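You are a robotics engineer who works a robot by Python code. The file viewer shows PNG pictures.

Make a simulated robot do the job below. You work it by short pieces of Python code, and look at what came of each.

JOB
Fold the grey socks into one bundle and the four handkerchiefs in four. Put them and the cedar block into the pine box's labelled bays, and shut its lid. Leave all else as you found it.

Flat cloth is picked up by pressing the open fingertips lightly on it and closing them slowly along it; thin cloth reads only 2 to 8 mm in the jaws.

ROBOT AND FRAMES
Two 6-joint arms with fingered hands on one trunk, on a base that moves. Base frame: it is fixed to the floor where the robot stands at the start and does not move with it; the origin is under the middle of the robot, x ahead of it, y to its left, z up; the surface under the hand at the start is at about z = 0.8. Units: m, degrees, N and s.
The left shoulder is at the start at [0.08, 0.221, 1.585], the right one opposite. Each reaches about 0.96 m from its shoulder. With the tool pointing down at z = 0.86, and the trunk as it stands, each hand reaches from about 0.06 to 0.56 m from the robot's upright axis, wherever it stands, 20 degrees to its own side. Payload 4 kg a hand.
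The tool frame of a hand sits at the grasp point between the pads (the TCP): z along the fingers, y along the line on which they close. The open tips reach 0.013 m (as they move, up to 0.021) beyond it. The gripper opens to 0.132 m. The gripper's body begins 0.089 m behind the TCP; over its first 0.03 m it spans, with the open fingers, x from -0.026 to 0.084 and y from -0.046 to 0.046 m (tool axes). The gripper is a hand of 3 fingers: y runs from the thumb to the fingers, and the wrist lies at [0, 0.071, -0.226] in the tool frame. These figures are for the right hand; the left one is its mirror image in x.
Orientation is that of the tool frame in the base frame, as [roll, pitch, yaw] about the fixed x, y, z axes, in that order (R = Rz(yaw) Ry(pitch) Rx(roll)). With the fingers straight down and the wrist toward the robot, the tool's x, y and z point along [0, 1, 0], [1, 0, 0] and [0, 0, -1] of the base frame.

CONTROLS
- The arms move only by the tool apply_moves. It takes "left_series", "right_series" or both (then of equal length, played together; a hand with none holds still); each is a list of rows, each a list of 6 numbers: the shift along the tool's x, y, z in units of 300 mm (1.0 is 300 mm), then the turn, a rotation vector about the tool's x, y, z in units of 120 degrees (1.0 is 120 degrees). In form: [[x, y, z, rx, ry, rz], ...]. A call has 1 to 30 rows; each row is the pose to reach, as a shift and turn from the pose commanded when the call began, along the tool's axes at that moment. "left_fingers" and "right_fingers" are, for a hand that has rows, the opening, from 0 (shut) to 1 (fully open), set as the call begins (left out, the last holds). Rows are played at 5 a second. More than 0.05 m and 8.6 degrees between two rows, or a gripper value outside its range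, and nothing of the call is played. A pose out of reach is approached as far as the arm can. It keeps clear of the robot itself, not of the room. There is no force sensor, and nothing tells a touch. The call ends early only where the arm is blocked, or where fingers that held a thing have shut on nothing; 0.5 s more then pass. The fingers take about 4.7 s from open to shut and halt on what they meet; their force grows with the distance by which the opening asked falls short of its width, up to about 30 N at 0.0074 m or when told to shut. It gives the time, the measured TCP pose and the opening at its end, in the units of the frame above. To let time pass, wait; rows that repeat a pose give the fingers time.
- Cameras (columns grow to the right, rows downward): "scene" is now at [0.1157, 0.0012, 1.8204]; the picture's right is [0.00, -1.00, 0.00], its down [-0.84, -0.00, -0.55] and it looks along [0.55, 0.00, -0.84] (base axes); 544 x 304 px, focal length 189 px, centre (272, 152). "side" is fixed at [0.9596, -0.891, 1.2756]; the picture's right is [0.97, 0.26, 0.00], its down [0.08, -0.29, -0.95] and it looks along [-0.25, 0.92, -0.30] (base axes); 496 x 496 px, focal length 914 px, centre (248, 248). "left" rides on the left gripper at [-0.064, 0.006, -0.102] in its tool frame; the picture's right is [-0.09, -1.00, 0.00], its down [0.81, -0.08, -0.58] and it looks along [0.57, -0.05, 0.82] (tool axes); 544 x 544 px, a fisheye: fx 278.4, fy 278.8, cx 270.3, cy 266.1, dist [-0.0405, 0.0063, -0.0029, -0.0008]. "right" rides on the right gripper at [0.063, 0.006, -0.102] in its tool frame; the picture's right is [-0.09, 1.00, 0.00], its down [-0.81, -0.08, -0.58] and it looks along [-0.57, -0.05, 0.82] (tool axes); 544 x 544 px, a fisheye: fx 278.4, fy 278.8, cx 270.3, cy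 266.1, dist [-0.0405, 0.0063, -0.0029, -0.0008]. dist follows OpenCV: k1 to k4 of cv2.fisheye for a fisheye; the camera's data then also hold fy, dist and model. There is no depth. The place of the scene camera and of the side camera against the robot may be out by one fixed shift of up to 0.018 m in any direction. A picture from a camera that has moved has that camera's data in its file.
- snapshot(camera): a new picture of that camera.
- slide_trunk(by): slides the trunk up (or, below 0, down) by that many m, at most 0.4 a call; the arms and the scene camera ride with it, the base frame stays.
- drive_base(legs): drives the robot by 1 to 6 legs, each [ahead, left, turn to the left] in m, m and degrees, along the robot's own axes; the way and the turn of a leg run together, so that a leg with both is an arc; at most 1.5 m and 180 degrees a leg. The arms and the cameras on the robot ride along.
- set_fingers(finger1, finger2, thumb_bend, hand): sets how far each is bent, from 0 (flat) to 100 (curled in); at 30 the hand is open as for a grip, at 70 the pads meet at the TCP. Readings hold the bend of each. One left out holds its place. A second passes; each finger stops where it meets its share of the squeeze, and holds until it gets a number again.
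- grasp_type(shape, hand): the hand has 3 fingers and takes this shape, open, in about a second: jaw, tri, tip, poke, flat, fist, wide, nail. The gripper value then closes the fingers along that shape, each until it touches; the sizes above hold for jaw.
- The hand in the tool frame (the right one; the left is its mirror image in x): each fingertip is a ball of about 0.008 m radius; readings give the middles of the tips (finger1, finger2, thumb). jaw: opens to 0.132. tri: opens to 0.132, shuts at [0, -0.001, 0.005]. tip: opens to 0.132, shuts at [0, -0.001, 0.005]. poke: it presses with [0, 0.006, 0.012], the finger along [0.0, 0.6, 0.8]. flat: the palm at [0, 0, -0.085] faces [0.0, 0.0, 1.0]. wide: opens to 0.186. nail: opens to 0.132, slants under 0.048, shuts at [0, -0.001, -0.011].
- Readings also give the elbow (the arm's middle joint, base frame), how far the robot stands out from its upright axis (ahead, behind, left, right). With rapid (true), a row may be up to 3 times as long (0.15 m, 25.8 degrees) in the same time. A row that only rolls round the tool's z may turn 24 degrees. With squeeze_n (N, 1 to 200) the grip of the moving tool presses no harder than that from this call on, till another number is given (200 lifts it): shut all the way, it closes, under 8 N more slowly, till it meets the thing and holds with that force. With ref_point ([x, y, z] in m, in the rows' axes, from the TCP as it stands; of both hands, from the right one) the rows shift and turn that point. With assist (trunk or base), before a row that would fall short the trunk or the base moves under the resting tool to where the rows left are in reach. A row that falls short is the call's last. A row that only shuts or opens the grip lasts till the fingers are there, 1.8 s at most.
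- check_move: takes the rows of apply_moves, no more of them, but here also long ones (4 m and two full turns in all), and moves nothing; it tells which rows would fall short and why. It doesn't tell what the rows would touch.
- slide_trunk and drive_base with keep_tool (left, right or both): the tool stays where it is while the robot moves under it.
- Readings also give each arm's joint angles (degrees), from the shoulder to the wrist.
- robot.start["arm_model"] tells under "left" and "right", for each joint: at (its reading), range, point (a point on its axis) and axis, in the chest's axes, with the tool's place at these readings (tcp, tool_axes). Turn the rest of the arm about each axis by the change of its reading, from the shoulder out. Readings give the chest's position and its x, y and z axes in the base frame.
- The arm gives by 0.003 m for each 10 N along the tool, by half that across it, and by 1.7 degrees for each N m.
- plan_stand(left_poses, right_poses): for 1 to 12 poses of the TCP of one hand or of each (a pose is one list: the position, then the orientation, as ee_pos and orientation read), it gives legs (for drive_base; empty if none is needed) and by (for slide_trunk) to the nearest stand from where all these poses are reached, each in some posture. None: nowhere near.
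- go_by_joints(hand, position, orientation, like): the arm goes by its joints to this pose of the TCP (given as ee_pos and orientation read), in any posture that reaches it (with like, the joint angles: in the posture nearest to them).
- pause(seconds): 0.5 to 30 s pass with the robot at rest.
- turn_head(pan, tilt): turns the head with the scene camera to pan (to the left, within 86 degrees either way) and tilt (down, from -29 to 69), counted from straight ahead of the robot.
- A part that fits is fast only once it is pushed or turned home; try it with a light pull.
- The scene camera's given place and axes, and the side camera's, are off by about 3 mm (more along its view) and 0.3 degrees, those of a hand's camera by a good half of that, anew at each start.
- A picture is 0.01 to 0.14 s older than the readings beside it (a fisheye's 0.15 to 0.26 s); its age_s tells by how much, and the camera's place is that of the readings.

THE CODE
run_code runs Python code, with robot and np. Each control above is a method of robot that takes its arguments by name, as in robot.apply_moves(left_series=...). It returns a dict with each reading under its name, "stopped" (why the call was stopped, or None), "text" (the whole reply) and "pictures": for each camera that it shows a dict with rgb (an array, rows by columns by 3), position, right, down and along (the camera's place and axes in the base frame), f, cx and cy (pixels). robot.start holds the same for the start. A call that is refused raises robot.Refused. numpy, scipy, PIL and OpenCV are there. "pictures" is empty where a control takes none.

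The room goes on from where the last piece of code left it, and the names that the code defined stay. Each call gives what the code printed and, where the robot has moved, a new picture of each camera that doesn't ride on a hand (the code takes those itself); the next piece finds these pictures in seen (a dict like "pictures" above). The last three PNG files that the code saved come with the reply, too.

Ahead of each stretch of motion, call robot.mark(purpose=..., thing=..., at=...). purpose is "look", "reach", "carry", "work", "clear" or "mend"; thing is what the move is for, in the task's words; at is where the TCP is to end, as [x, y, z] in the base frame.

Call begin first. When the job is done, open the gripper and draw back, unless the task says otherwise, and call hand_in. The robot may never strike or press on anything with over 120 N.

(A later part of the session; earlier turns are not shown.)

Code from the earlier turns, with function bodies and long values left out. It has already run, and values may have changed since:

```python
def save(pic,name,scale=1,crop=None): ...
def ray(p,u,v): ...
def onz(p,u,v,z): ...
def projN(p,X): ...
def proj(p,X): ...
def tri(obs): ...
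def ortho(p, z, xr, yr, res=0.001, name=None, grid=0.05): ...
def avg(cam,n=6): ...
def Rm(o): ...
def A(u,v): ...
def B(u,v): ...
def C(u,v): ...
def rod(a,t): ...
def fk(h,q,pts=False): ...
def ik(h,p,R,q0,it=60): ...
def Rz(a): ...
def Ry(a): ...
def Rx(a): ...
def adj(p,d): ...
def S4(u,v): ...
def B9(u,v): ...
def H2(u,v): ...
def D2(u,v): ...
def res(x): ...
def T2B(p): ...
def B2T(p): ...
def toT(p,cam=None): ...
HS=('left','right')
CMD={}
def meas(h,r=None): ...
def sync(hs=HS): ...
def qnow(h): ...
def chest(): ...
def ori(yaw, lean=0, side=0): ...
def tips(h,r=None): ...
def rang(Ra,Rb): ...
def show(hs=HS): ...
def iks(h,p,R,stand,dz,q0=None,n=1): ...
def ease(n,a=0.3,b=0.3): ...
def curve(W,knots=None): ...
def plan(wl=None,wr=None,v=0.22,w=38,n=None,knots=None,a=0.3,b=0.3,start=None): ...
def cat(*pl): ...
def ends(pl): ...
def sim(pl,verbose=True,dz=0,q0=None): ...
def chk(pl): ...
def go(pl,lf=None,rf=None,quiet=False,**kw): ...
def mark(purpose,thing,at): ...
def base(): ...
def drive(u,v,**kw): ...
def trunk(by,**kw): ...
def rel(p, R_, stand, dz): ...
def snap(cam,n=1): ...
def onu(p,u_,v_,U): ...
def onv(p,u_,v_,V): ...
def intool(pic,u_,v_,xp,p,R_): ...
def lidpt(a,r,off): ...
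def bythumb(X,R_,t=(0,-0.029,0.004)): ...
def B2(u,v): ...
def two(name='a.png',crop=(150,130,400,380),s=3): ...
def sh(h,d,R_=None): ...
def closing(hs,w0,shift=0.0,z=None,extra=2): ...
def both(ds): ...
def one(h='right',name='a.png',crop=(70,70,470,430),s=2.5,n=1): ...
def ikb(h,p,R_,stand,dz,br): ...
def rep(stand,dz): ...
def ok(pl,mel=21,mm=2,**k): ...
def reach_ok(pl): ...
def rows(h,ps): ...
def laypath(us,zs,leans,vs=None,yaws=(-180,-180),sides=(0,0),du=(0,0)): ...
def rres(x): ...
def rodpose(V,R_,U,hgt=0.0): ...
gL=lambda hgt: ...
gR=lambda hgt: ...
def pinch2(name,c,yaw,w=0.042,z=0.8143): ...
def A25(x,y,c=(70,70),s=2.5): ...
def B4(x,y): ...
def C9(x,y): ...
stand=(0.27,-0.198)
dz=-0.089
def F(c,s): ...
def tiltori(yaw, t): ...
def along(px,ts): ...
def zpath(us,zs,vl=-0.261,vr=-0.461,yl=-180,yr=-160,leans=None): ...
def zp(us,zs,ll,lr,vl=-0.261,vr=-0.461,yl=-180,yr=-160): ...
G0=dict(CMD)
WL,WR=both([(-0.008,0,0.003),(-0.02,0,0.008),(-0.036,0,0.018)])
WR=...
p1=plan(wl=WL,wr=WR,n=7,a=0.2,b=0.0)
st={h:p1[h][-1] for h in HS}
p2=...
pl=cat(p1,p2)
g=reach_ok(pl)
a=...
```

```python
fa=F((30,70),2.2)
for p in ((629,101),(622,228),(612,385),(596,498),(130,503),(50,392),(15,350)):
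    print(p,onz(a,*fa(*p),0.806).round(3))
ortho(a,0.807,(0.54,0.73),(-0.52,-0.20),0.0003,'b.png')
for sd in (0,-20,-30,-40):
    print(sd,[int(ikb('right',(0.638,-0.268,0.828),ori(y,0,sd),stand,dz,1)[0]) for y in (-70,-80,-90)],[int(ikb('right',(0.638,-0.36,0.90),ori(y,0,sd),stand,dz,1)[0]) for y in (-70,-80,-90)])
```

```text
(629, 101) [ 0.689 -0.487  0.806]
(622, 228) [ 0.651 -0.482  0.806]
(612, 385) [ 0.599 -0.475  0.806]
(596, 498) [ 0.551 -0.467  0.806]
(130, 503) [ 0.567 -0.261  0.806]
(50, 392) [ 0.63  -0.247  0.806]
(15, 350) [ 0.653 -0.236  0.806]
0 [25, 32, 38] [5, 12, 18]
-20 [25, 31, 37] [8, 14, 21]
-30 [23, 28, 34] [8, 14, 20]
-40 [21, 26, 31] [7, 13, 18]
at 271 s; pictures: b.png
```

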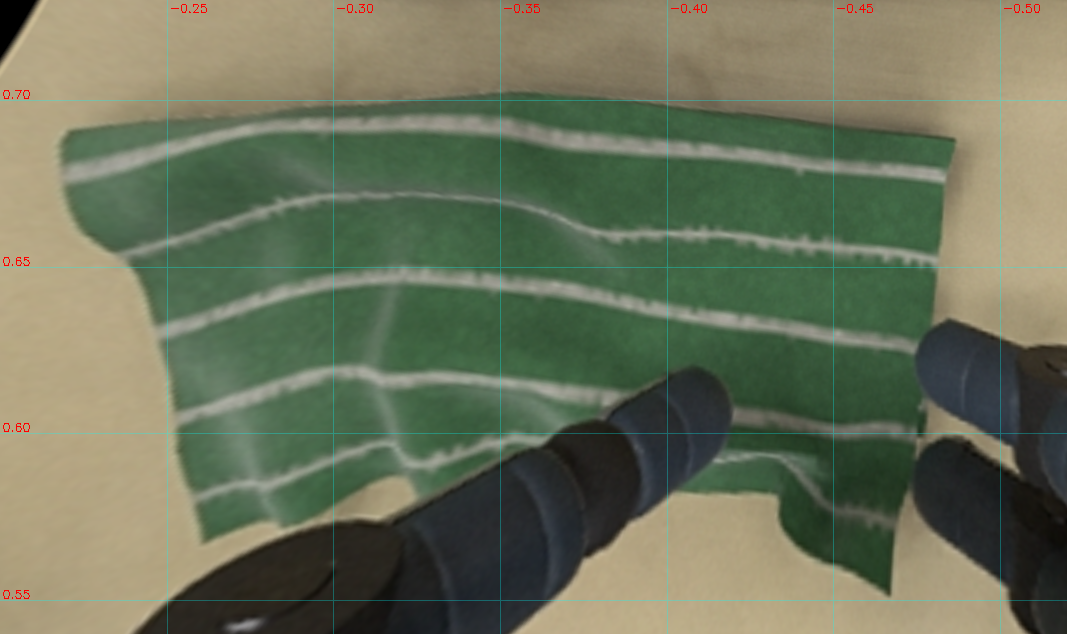

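```python
c=(0.641,-0.445)
pl=plan(wr=[(np.array([c[0],c[1],0.84]),ori(-96)),(np.array([c[0],c[1],0.8141]),ori(-97))],v=0.09,b=0.6)
assert reach_ok(pl)
mark('reach','green handkerchief',pl['right'][-1][0]); go(pl,quiet=True)
gv=meas('right')[0][2]-CMD['right'][0][2]; print('give',gv); show(['right'])
a=one('right','a.png',(70,70,470,430),2.2,n=1)
if gv>0.0005:
    mark('work','green handkerchief',CMD['right'][0]); go(closing(['right'],0.034,0,extra=1),rf=0,squeeze_n=15)
    W=[(np.array([0.642,-0.436,0.846]),ori(-95,0,-2)),(np.array([0.643,-0.385,0.878]),ori(-90,0,-12))]
    pl=plan(wr=W,v=0.09)
    if reach_ok(pl):
        mark('work','green handkerchief',W[-1][0]); go(pl)
        a=one('right','b.png',(70,70,470,430),2.2,n=1)
        s=snap('scene',4); ortho(s,0.808,(0.52,0.76),(-0.52,-0.20),0.0004,'c.png');
```

```text
give 0.0014999999999998348
t 272.4 stopped None base [ 0.2698 -0.1976] 0.18 chest z 1.4963
right p [ 0.641  -0.4464  0.8156] err mm [ 0.  -1.4  1.5] deg 0.27 w 0.0334 bend [60.0, 60.0, 60.0] q [ 19.2 -11.4  94.3  39.  -92.2  75.9]
   tips [[0.6499, -0.473, 0.8106], [0.6258, -0.4695, 0.8108], [0.6443, -0.4206, 0.8119]] tool [[0.0119, 0.0253, 0.005], [-0.0124, 0.0247, 0.0048], [0.0002, -0.026, 0.0037]]
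t 276.2 stopped None base [ 0.2698 -0.1976] 0.18 chest z 1.4962
right p [ 0.6409 -0.4468  0.8161] err mm [-0.1 -1.8  2. ] deg 0.36 w 0.0 bend [70.0, 70.0, 70.0] q [ 19.2 -11.5  94.5  38.9 -92.2  75.9]
   tips [[0.6523, -0.4562, 0.8107], [0.6282, -0.4531, 0.8099], [0.6426, -0.4379, 0.8122]] tool [[0.0124, 0.008, 0.0055], [-0.0119, 0.0078, 0.0062], [0.0006, -0.009, 0.0039]]
t 278.1 stopped None base [ 0.2698 -0.1976] 0.18 chest z 1.4961
right p [ 0.642  -0.386   0.8773] err mm [-1.  -1.  -0.7] deg 0.13 w 0.0 bend [71.0, 71.0, 71.0] q [ -2.1 -13.9 108.6  28.  -93.   93.9]
   tips [[0.6538, -0.3926, 0.8737], [0.6298, -0.3925, 0.8739], [0.6419, -0.3799, 0.872]] tool [[0.0118, 0.0057, 0.0049], [-0.0122, 0.0056, 0.0046], [-0.0001, -0.0071, 0.0039]]
at 278 s; pictures: scene, side, a.png, b.png, c.png
```

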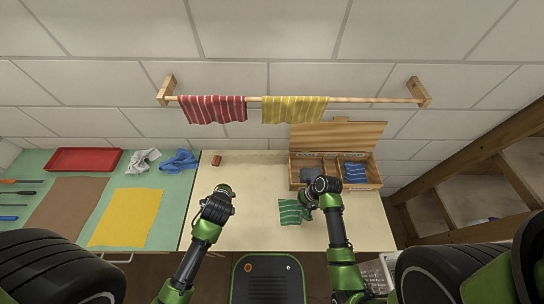

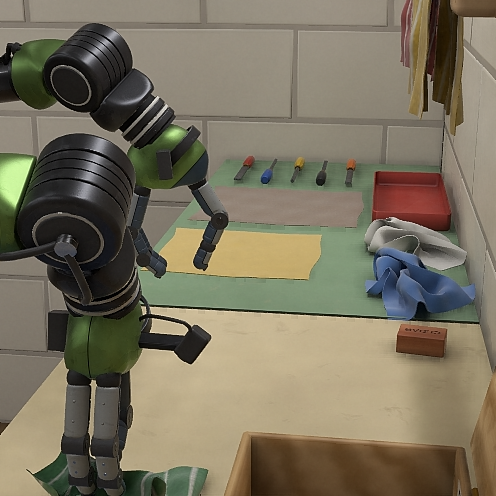

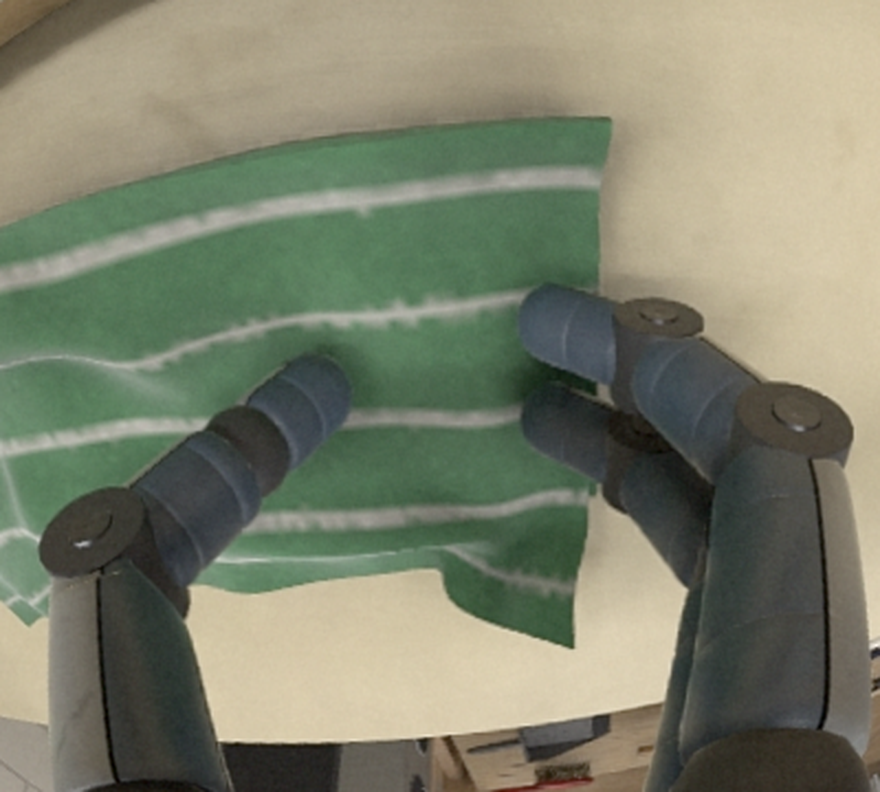

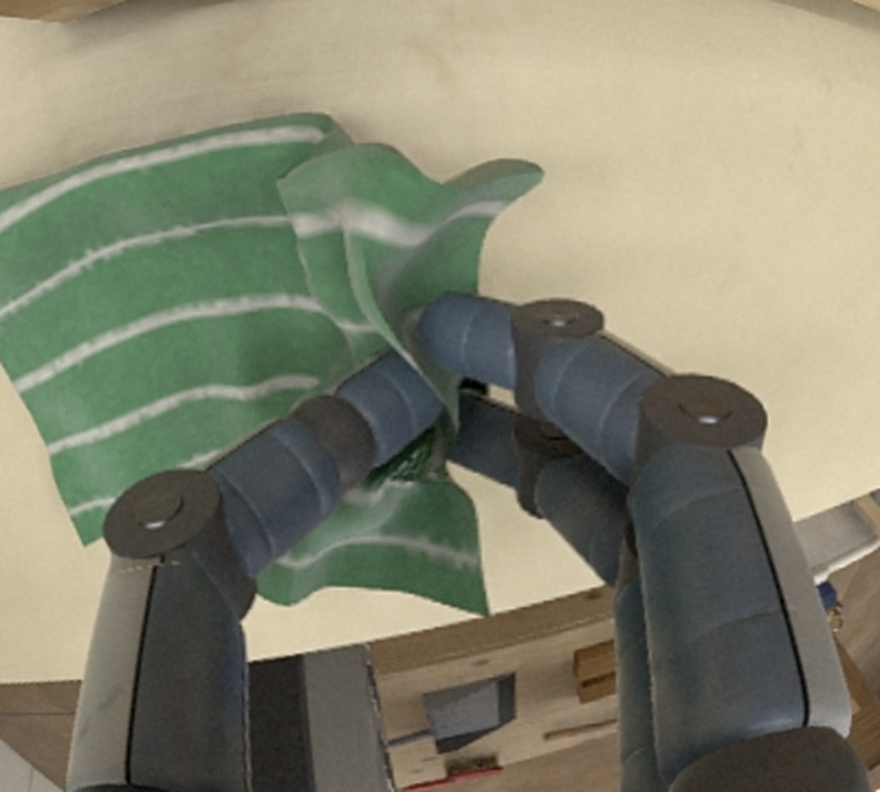

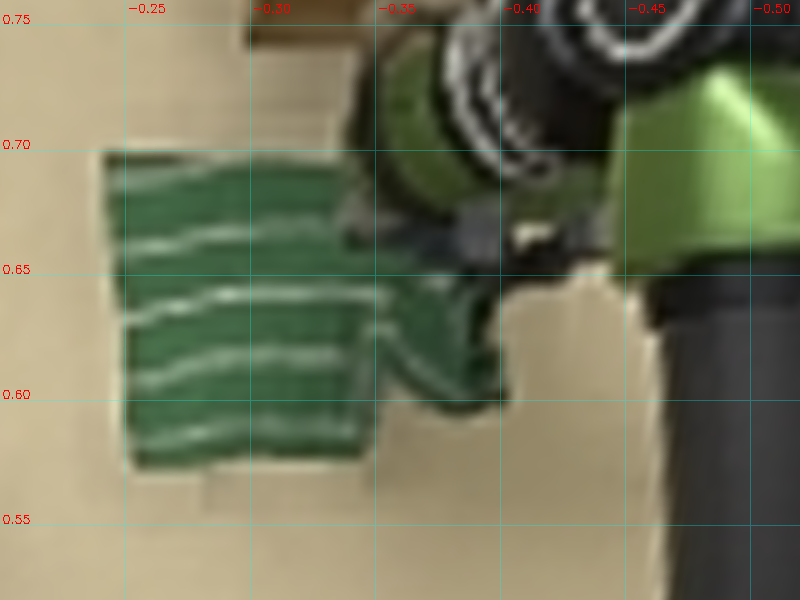

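```python
W=[(np.array([0.645,-0.335,0.866]),ori(-87,0,-28)),(np.array([0.646,-0.297,0.832]),ori(-86,0,-40))]
pl=plan(wr=W,v=0.09,w=30,b=0.5)
g=reach_ok(pl); print(len(pl['right']),g,ok(pl))
if g:
    mark('work','green handkerchief',W[-1][0]); go(pl)
    a=one('right','b.png',(70,70,470,430),2.2,n=1)
    s=snap('scene',4); save(s,'c.png',10,(260,170,340,240))
    l=one('left','a.png',(180,300,400,460),4,n=2)
```

```text
sim right n 9 margin 22 (0, array([ -4., -13., 108.,  27., -93.,  96.])) max joint step 6 err 0.0001 end [-35.  -1.  85.   1. -87. 122.]
9 True True
t 280.4 stopped None base [ 0.2698 -0.1976] 0.18 chest z 1.4961
right p [ 0.6455 -0.2982  0.8308] err mm [-0.5 -1.2 -1.2] deg 0.58 w 0.0 bend [71.0, 71.0, 71.0] q [-35.4  -1.2  85.5   1.1 -86.6 122.1]
   tips [[0.6577, -0.305, 0.8302], [0.6334, -0.3062, 0.8304], [0.6449, -0.2954, 0.8232]] tool [[0.0118, 0.0057, 0.0049], [-0.0125, 0.0049, 0.0054], [-0.0001, -0.0071, 0.0039]]
at 280 s; pictures: scene, side, b.png, c.png, a.png
```

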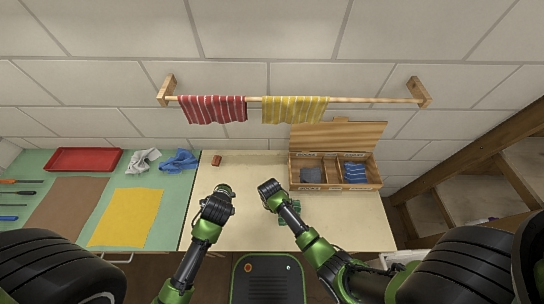

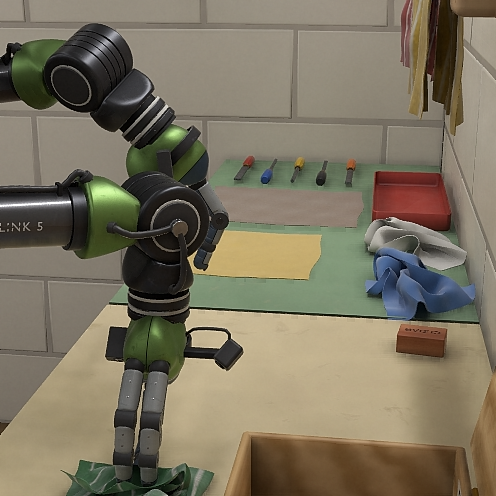

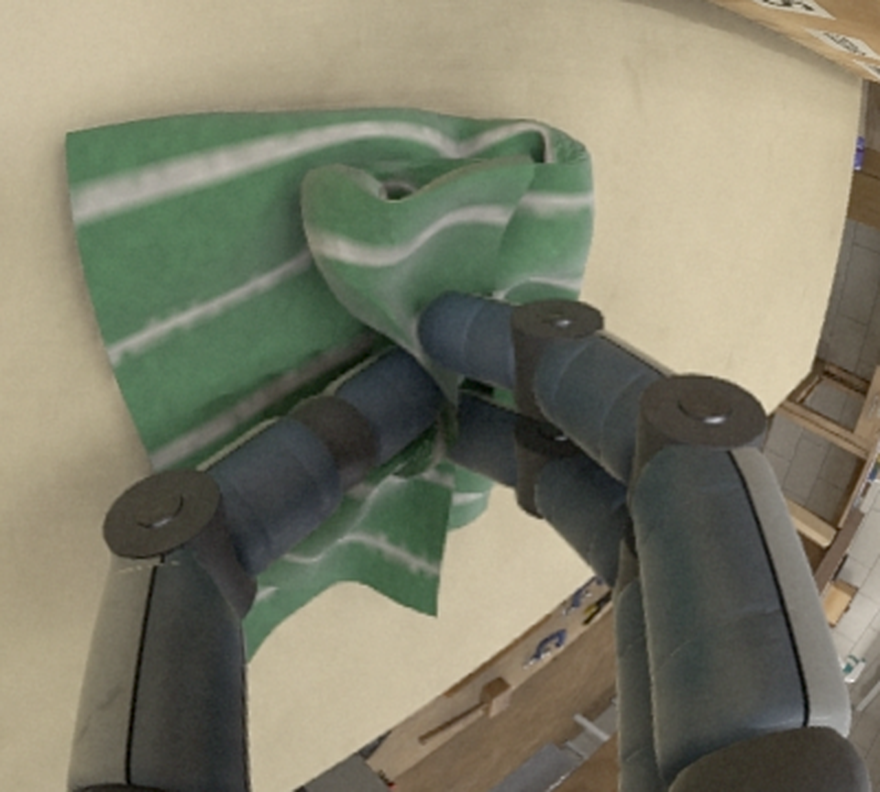

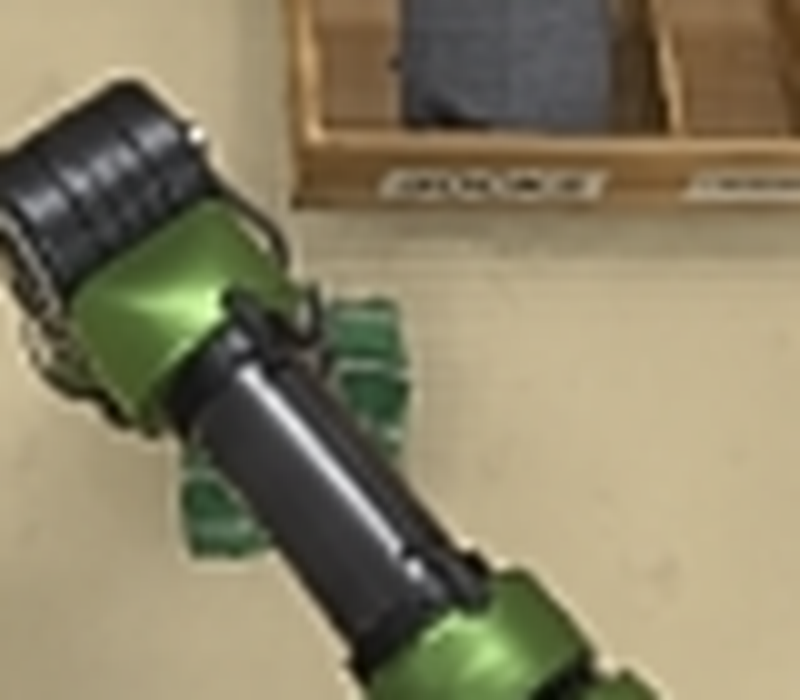

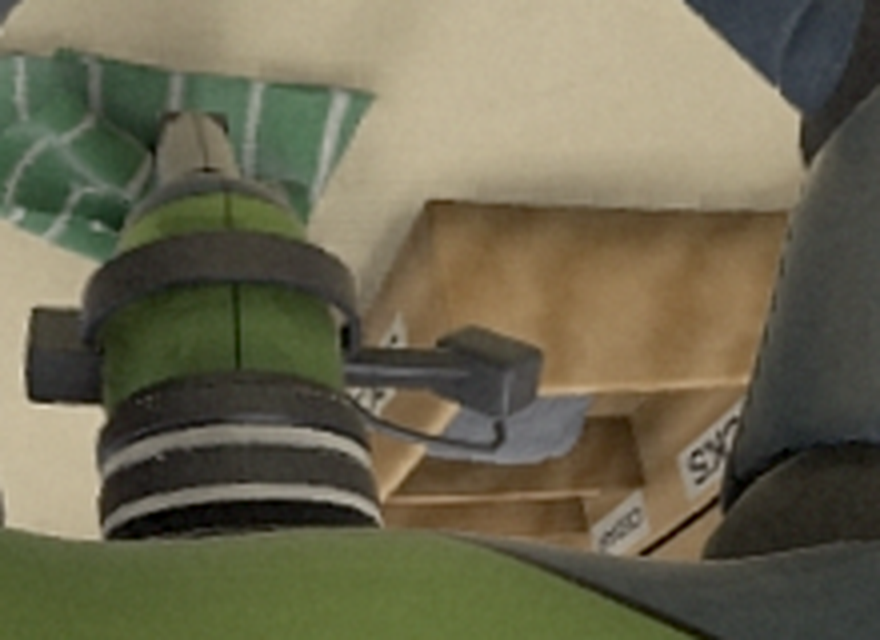

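```python
p0,R0=CMD['right']
ps=[(p0+R0[:,1]*0.019*min(i/7,1),R0) for i in range(1,9)]
mark('clear','green handkerchief',ps[-1][0]); go({'right':ps},rf=0.038)
a=one('right','b.png',(70,70,470,430),2.2,n=1)
l=one('left','a.png',(140,290,360,450),4,n=2)
```

```text
t 282.3 stopped None base [ 0.2698 -0.1976] 0.18 chest z 1.4961
right p [ 0.6464 -0.3121  0.8432] err mm [-0.9 -0.6 -1. ] deg 0.36 w 0.0384 bend [59.0, 58.0, 59.0] q [-33.5  -2.7  89.2   1.  -88.8 120.2]
   tips [[0.6607, -0.3355, 0.8557], [0.6367, -0.3366, 0.8574], [0.6446, -0.2932, 0.8219]] tool [[0.0124, 0.0269, 0.0056], [-0.0117, 0.0271, 0.005], [0.0002, -0.0283, 0.004]]
at 282 s; pictures: scene, side, b.png, a.png
```

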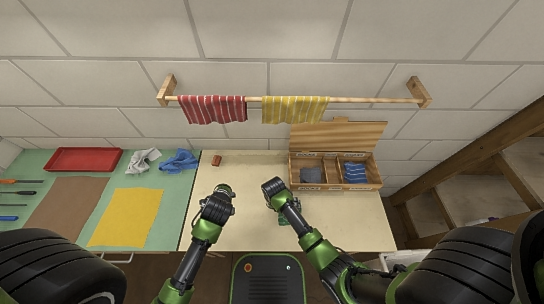

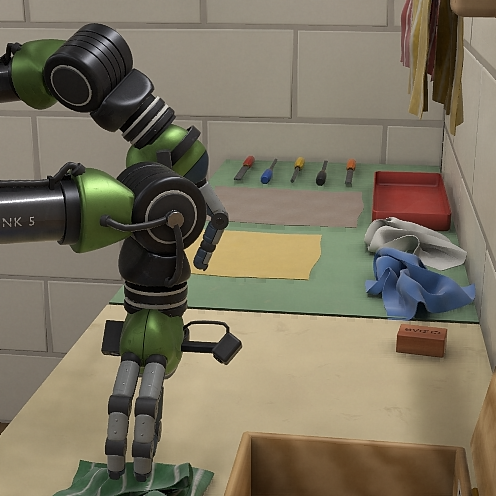

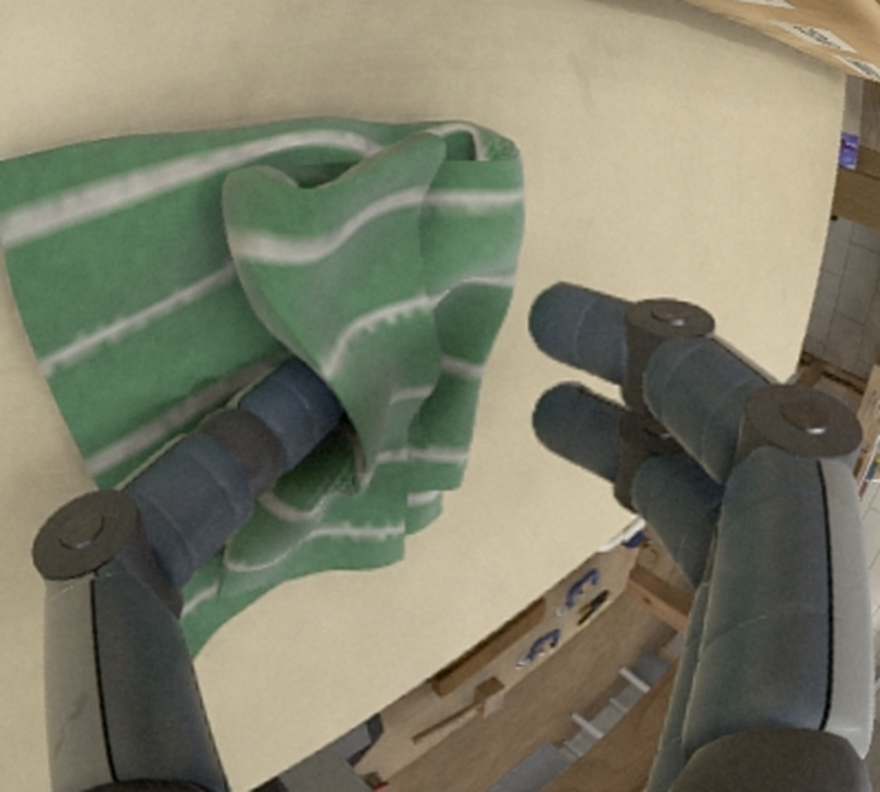

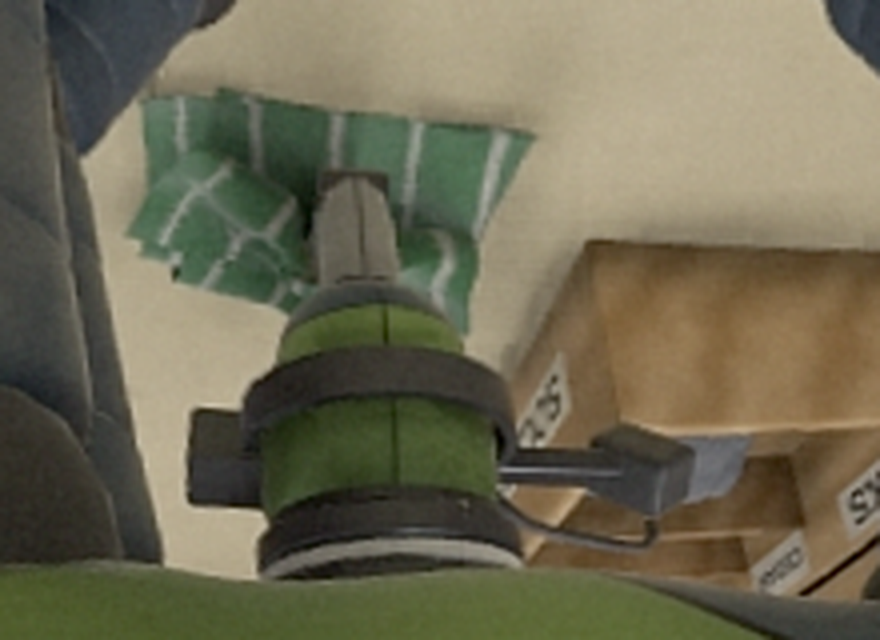

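```python
W=[(np.array([0.645,-0.308,0.848]),ori(-87,0,-18)),(np.array([0.643,-0.316,0.846]),ori(-88,0,12))]
pl=plan(wr=W,v=0.09,w=36,b=0.4)
g=reach_ok(pl); print(len(pl['right']),g,ok(pl))
if g:
    mark('work','green handkerchief',W[-1][0]); go(pl)
    a=one('right','b.png',(70,70,470,430),2.2,n=2)
    s=snap('scene',6); save(s,'c.png',16,(270,190,320,235))
    l=one('left','a.png',(140,290,360,450),4,n=3)
```

```text
sim right n 10 margin 25 (9, array([  2., -12.,  96.,  52., -90.,  83.])) max joint step 7 err 0.0000 end [  2. -12.  96.  52. -90.  83.]
10 True True
t 284.7 stopped None base [ 0.2698 -0.1976] 0.18 chest z 1.4961
right p [ 0.6419 -0.3165  0.8452] err mm [-1.1 -0.5 -0.8] deg 0.15 w 0.0384 bend [59.0, 58.0, 59.0] q [  2.6 -12.3  96.9  51.7 -90.1  82.6]
   tips [[0.6552, -0.3412, 0.8342], [0.6311, -0.3424, 0.8347], [0.6411, -0.288, 0.8471]] tool [[0.0124, 0.0269, 0.0056], [-0.0117, 0.0271, 0.005], [0.0002, -0.0283, 0.004]]
at 285 s; pictures: scene, side, b.png, c.png, a.png
```

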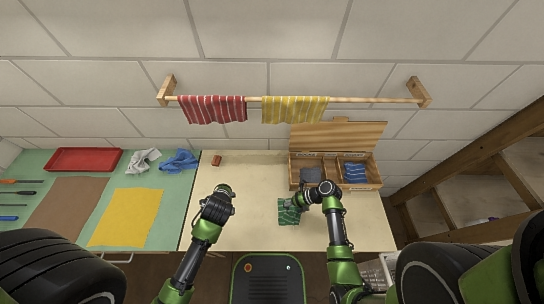

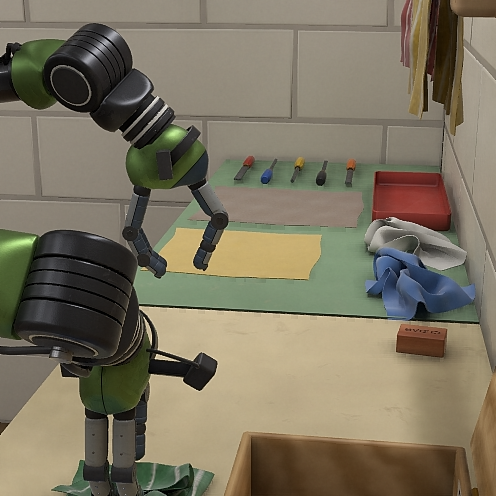

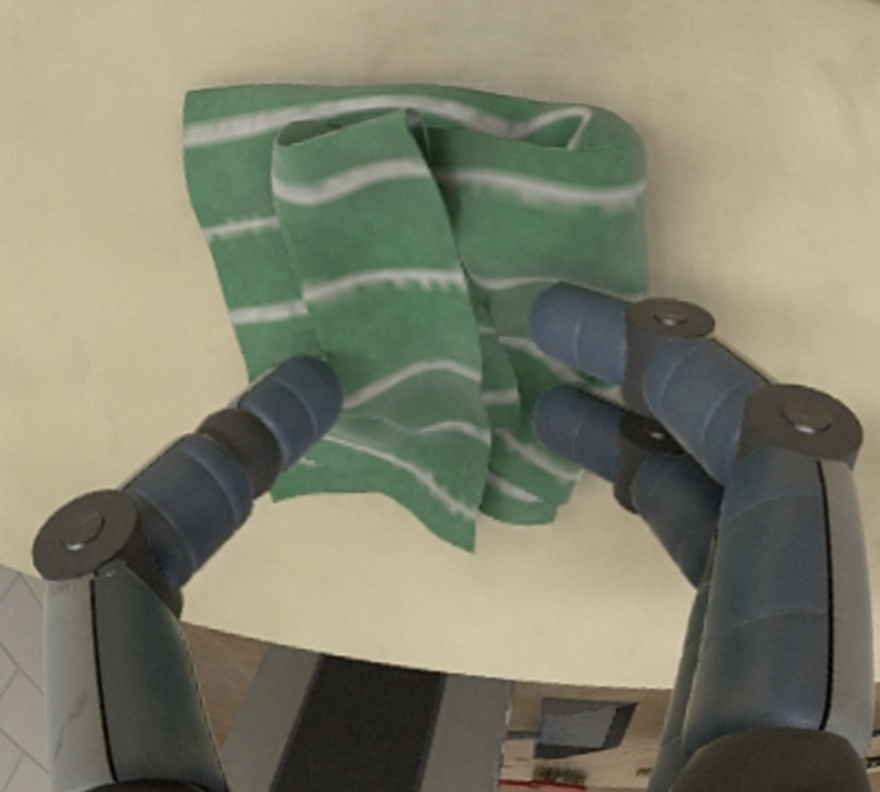

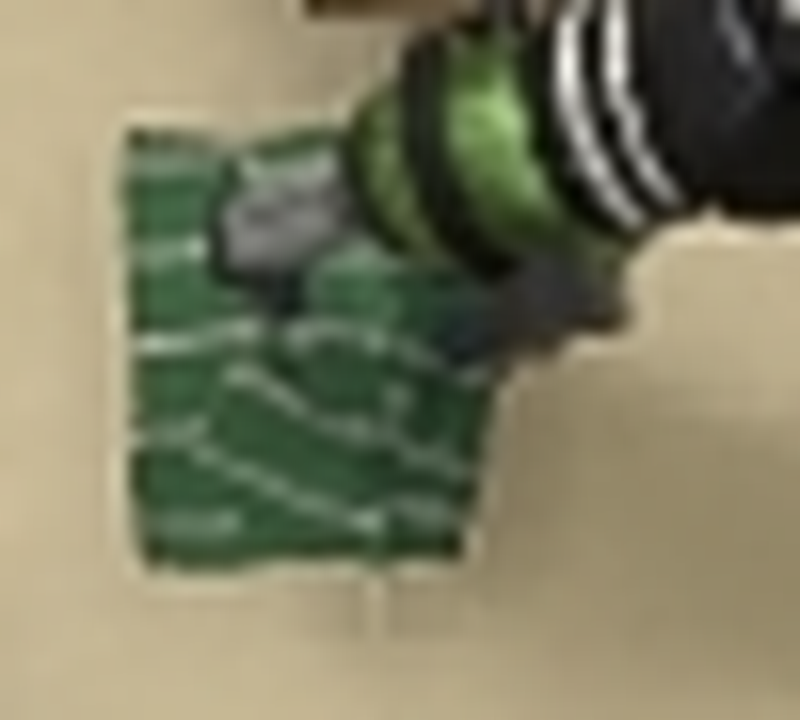

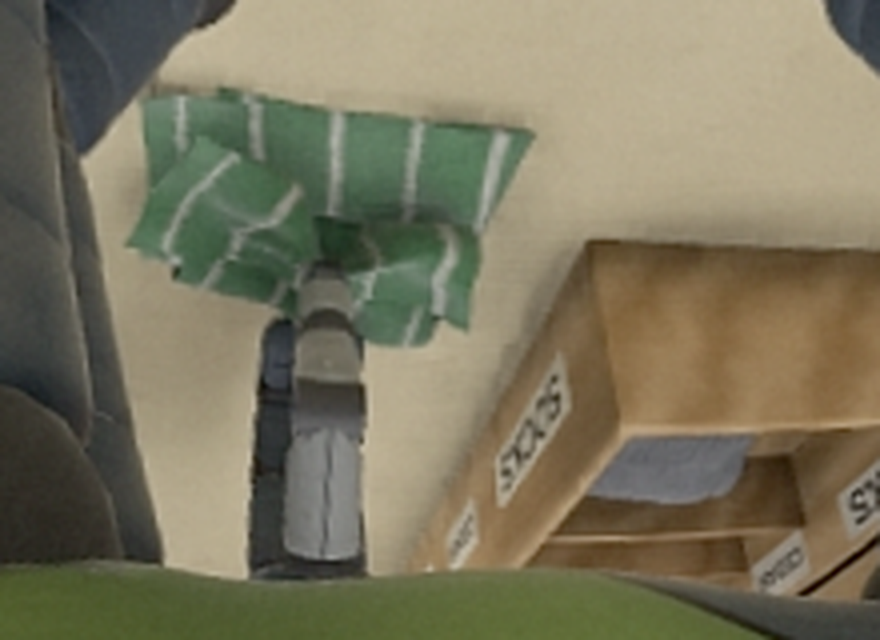

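```python
fa=F((70,70),2.2); fl=F((140,290),4); fs=F((270,190),16)
d=snap('side',4); save(d,'a.png',6,(40,440,230,496))
def T_(n,*obs):
    X,e=tri(list(obs)); print(n,X.round(3),np.round(e,4))
T_('near corner',(a,*fa(473,551)),(l,*fl(127,246)))
T_('far corner',(a,*fa(412,109)),(l,*fl(468,330)))
T_('stripe1 end',(a,*fa(432,167)),(l,*fl(440,315)))
T_('stripe5 end',(a,*fa(474,516)),(l,*fl(165,252)),(s,*fs(385,522)))
T_('stripe4 end',(a,*fa(490,437)),(l,*fl(232,255)),(s,*fs(380,430)))
T_('stripe3 end',(a,*fa(482,377)),(s,*fs(385,340)))
T_('2nd fold far',(a,*fa(645,190)),(l,*fl(408,343)))
T_('bottom far corner',(a,*fa(186,91)),(l,*fl(535,131)))
T_('flap fold s1',(a,*fa(273,185)),(l,*fl(443,226)))
T_('flap fold s2',(a,*fa(303,298)),(l,*fl(365,230)))
```

```text
near corner [ 0.569 -0.316  0.816] [0.0007 0.0007]
far corner [ 0.696 -0.313  0.837] [0.0011 0.0011]
stripe1 end [ 0.685 -0.314  0.831] [0.0002 0.0002]
stripe5 end [ 0.584 -0.315  0.816] [0.0021 0.0001 0.0021]
stripe4 end [ 0.61  -0.318  0.812] [0.0039 0.0011 0.0043]
stripe3 end [ 0.634 -0.318  0.822] [0.003 0.003]
2nd fold far [ 0.68  -0.355  0.819] [0.0012 0.0012]
bottom far corner [ 0.705 -0.242  0.801] [0.0019 0.0019]
flap fold s1 [ 0.679 -0.275  0.819] [0.0013 0.0013]
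flap fold s2 [ 0.652 -0.279  0.821] [0.0004 0.0004]
at 285 s; pictures: a.png
```

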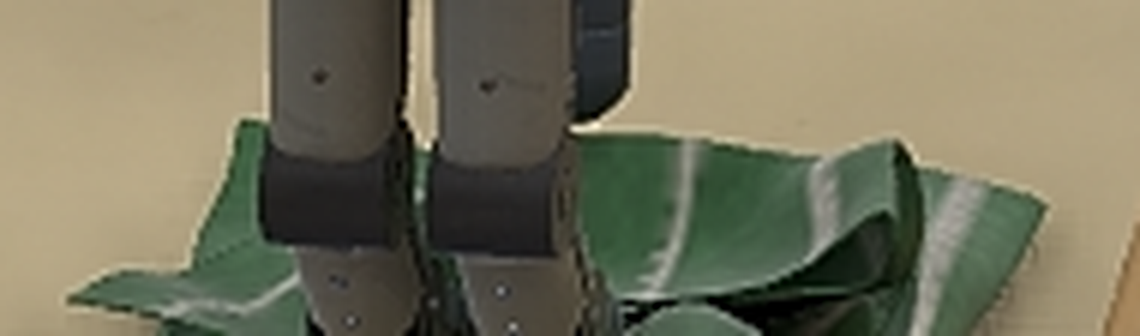

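```python
def byfing(P,R_,y=0.027,z=0.0053): return (np.array(P)-R_@np.array([0,y,z]),R_)
Rr=ori(-90,0,14)
W=[byfing(p,Rr) for p in [(0.662,-0.334,0.8265),(0.664,-0.312,0.826),(0.664,-0.29,0.832),(0.662,-0.265,0.834),(0.658,-0.24,0.832)]]
pl=plan(wr=W,v=0.07,b=0.3)
g=reach_ok(pl); print(len(pl['right']),g,ok(pl))
if g:
    mark('work','green handkerchief',W[-1][0]); go(pl)
    a=one('right','b.png',(110,70,510,430),2.2,n=2)
    s=snap('scene',6); save(s,'c.png',16,(265,190,315,235))
    l=one('left','a.png',(140,270,360,430),4,n=3)
```

```text
sim right n 12 margin 25 (0, array([  3., -11.,  95.,  52., -90.,  83.])) max joint step 2 err 0.0001 end [-15.  -8.  92.  54. -75.  94.]
12 True True
t 287.5 stopped None base [ 0.2698 -0.1976] 0.18 chest z 1.4961
right p [ 0.6569 -0.2166  0.8417] err mm [-1.1 -1.5 -2. ] deg 0.31 w 0.0384 bend [58.0, 58.0, 59.0] q [-14.6  -8.7  92.4  54.1 -74.5  93.4]
   tips [[0.6693, -0.2414, 0.8299], [0.6452, -0.2418, 0.8304], [0.657, -0.1881, 0.8445]] tool [[0.0124, 0.0269, 0.0056], [-0.0117, 0.0271, 0.005], [0.0002, -0.0283, 0.004]]
at 288 s; pictures: scene, side, b.png, c.png, a.png
```

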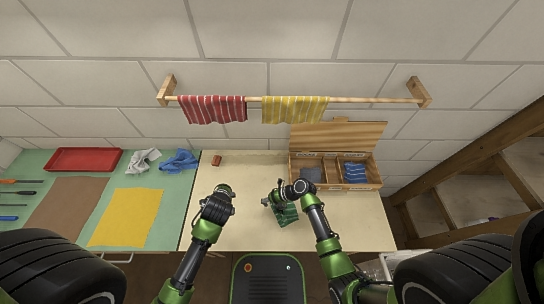

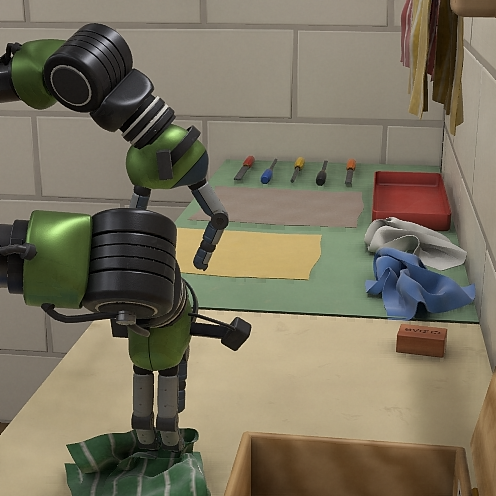

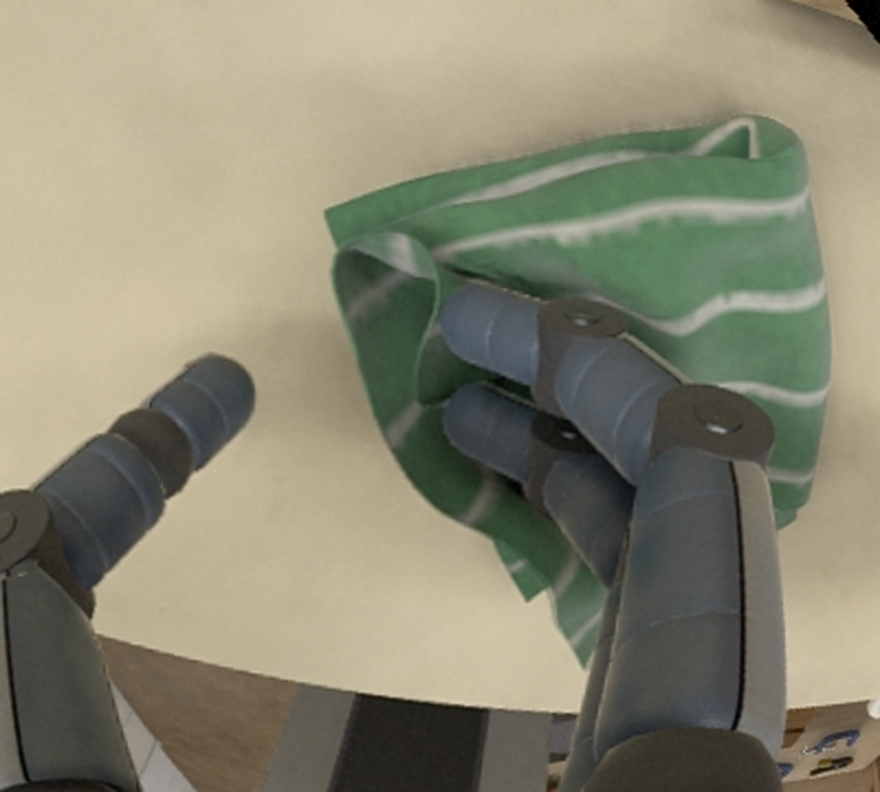

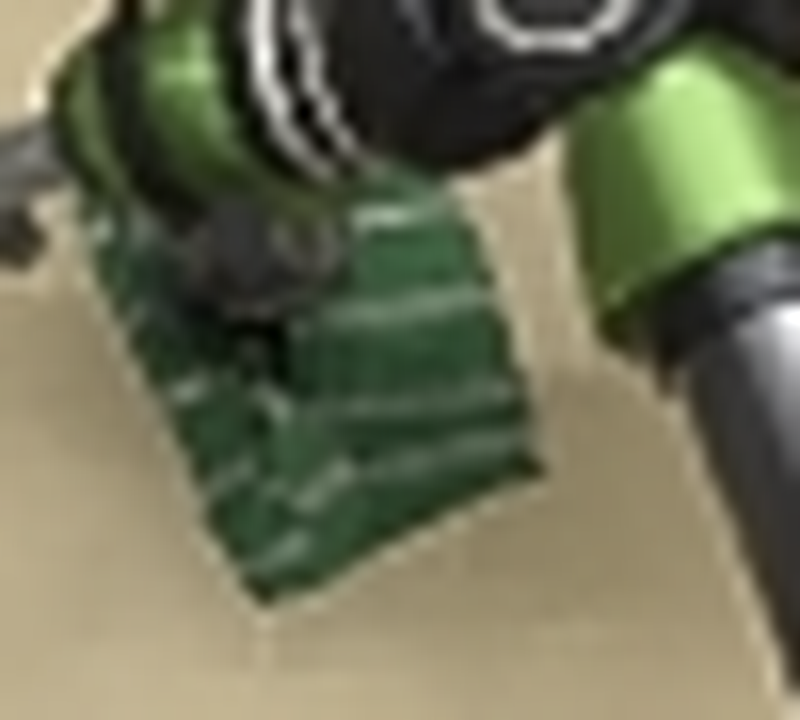

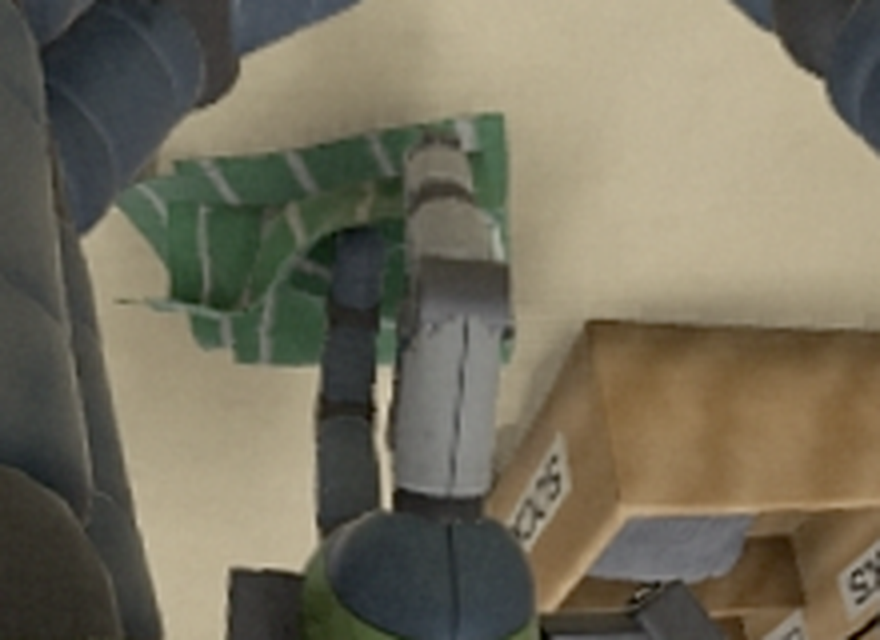

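```python
Rr=ori(-84,0,14)
W=[byfing(p,Rr) for p in [(0.648,-0.238,0.842),(0.636,-0.216,0.841),(0.627,-0.198,0.83)]]
pl=plan(wr=W,v=0.07,b=0.3)
g=reach_ok(pl); print(len(pl['right']),g,ok(pl))
if g:
    mark('work','green handkerchief',W[-1][0]); go(pl)
    a=one('right','b.png',(140,70,540,430),2.2,n=2)
    s=snap('scene',6); save(s,'c.png',16,(260,190,310,235))
    l=one('left','a.png',(140,260,360,420),4,n=3)
```

```text
sim right n 9 margin 36 (3, array([-15.,  -9.,  94.,  54., -79.,  91.])) max joint step 3 err 0.0000 end [-23. -10.  93.  54. -71.  94.]
9 True True
t 290.2 stopped None base [ 0.2698 -0.1976] 0.18 chest z 1.4961
right p [ 0.6226 -0.1741  0.8397] err mm [-1.6 -0.9 -1.9] deg 0.41 w 0.0384 bend [58.0, 58.0, 59.0] q [-23.7 -10.3  93.5  53.8 -71.   93.8]
   tips [[0.6379, -0.1974, 0.8283], [0.6139, -0.2003, 0.8282], [0.6197, -0.1458, 0.8425]] tool [[0.0124, 0.0269, 0.0056], [-0.0117, 0.0271, 0.005], [0.0002, -0.0283, 0.004]]
at 290 s; pictures: scene, side, b.png, c.png, a.png
```

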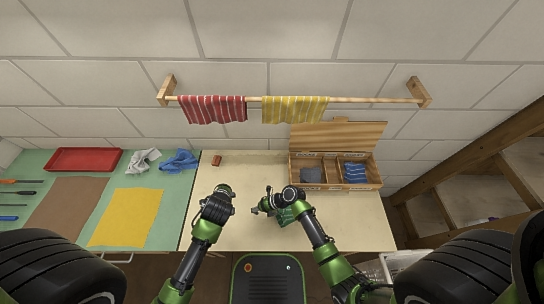

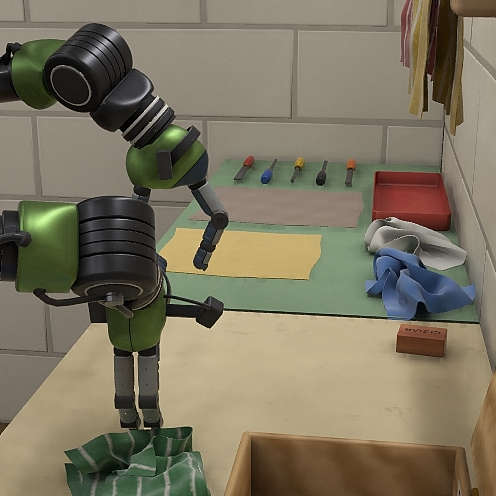

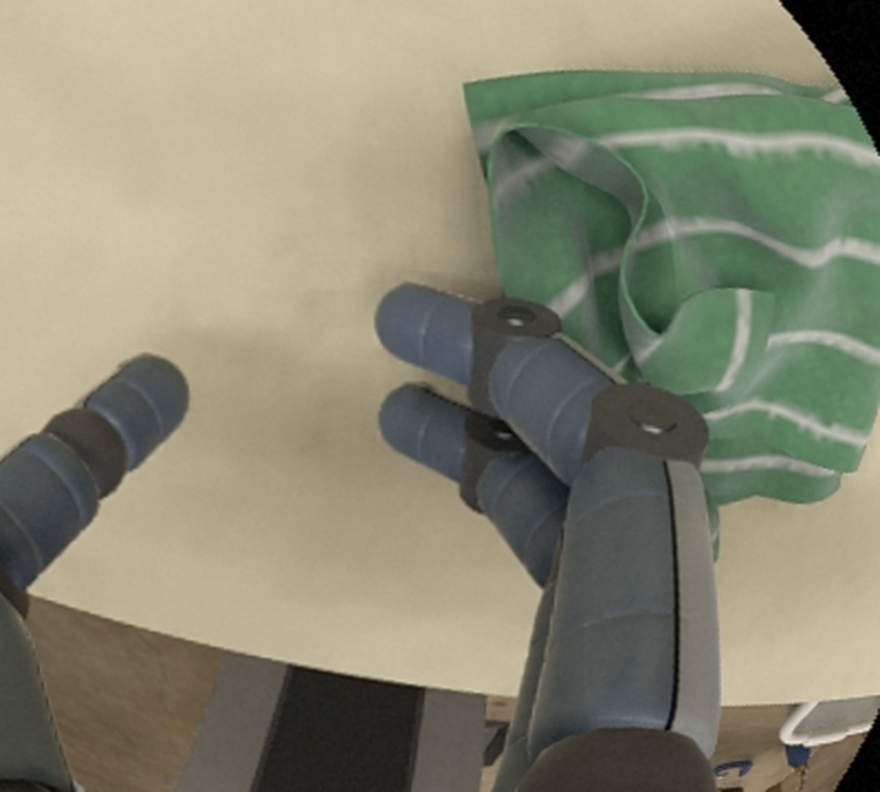

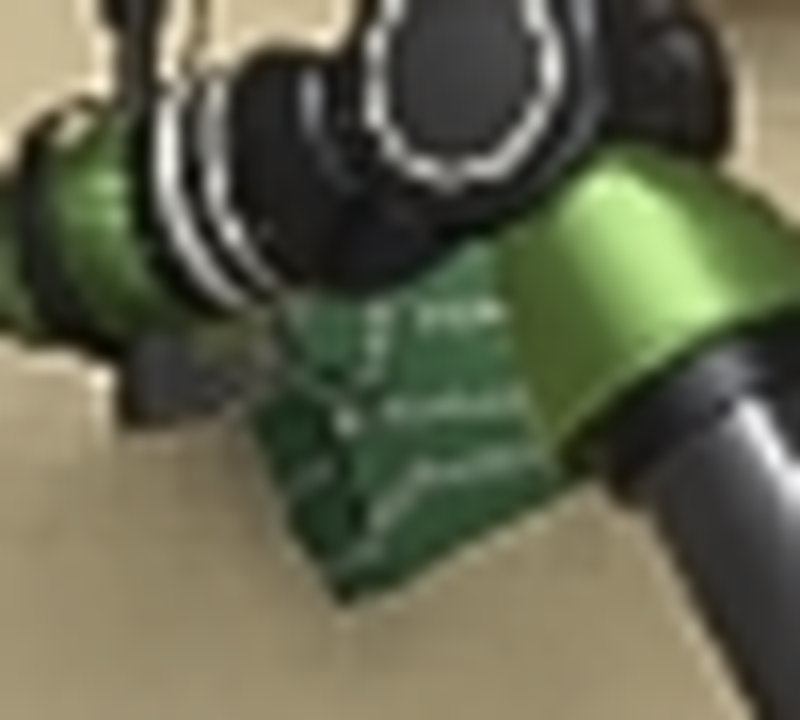

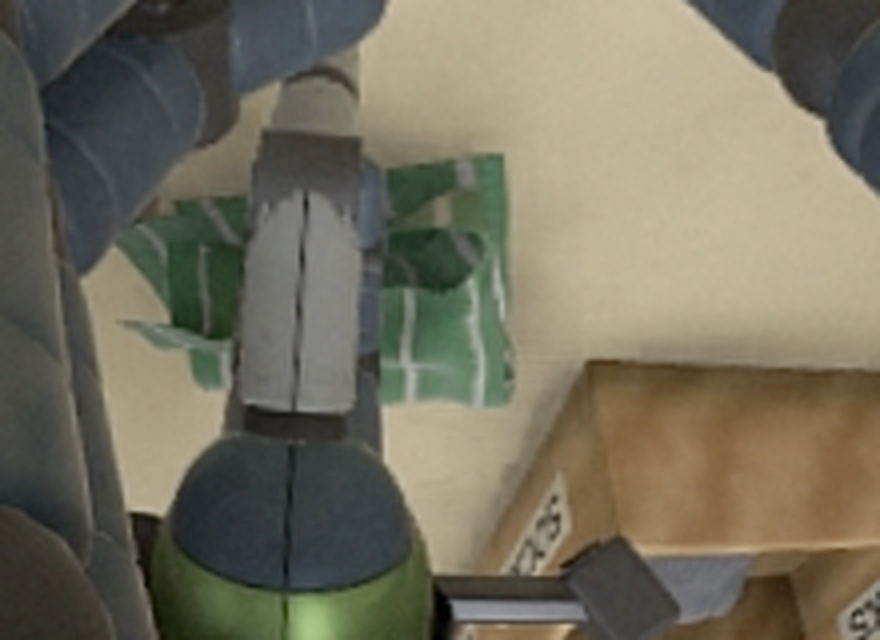

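```python
W=[(np.array([0.618,-0.18,0.875]),ori(-82,0,10)),(np.array([0.622,-0.262,0.885]),ori(-78,0,6))]
pl=plan(wr=W,v=0.12,b=0.4)
g=reach_ok(pl); print(len(pl['right']),g,ok(pl))
if g:
    mark('mend','green handkerchief',W[-1][0]); go(pl)
    a=one('right','b.png',(130,100,400,340),3.4,n=3)
    s=snap('scene',6); save(s,'c.png',16,(260,190,310,235))
    l=one('left','a.png',(150,270,310,390),6,n=4)
```

```text
sim right n 8 margin 24 (7, array([-13., -13., 106.,  46., -91.,  92.])) max joint step 4 err 0.0000 end [-13. -13. 106.  46. -91.  92.]
8 True True
t 292.5 stopped None base [ 0.2698 -0.1976] 0.18 chest z 1.4961
right p [ 0.6207 -0.2632  0.884 ] err mm [-1.3 -1.2 -1. ] deg 0.35 w 0.0384 bend [58.0, 58.0, 59.0] q [-12.5 -13.6 106.4  45.9 -90.8  91.2]
   tips [[0.6385, -0.2861, 0.8759], [0.615, -0.2915, 0.876], [0.6148, -0.2352, 0.8829]] tool [[0.0124, 0.0269, 0.0056], [-0.0117, 0.0271, 0.005], [0.0002, -0.0283, 0.004]]
at 292 s; pictures: scene, side, b.png, c.png, a.png
```

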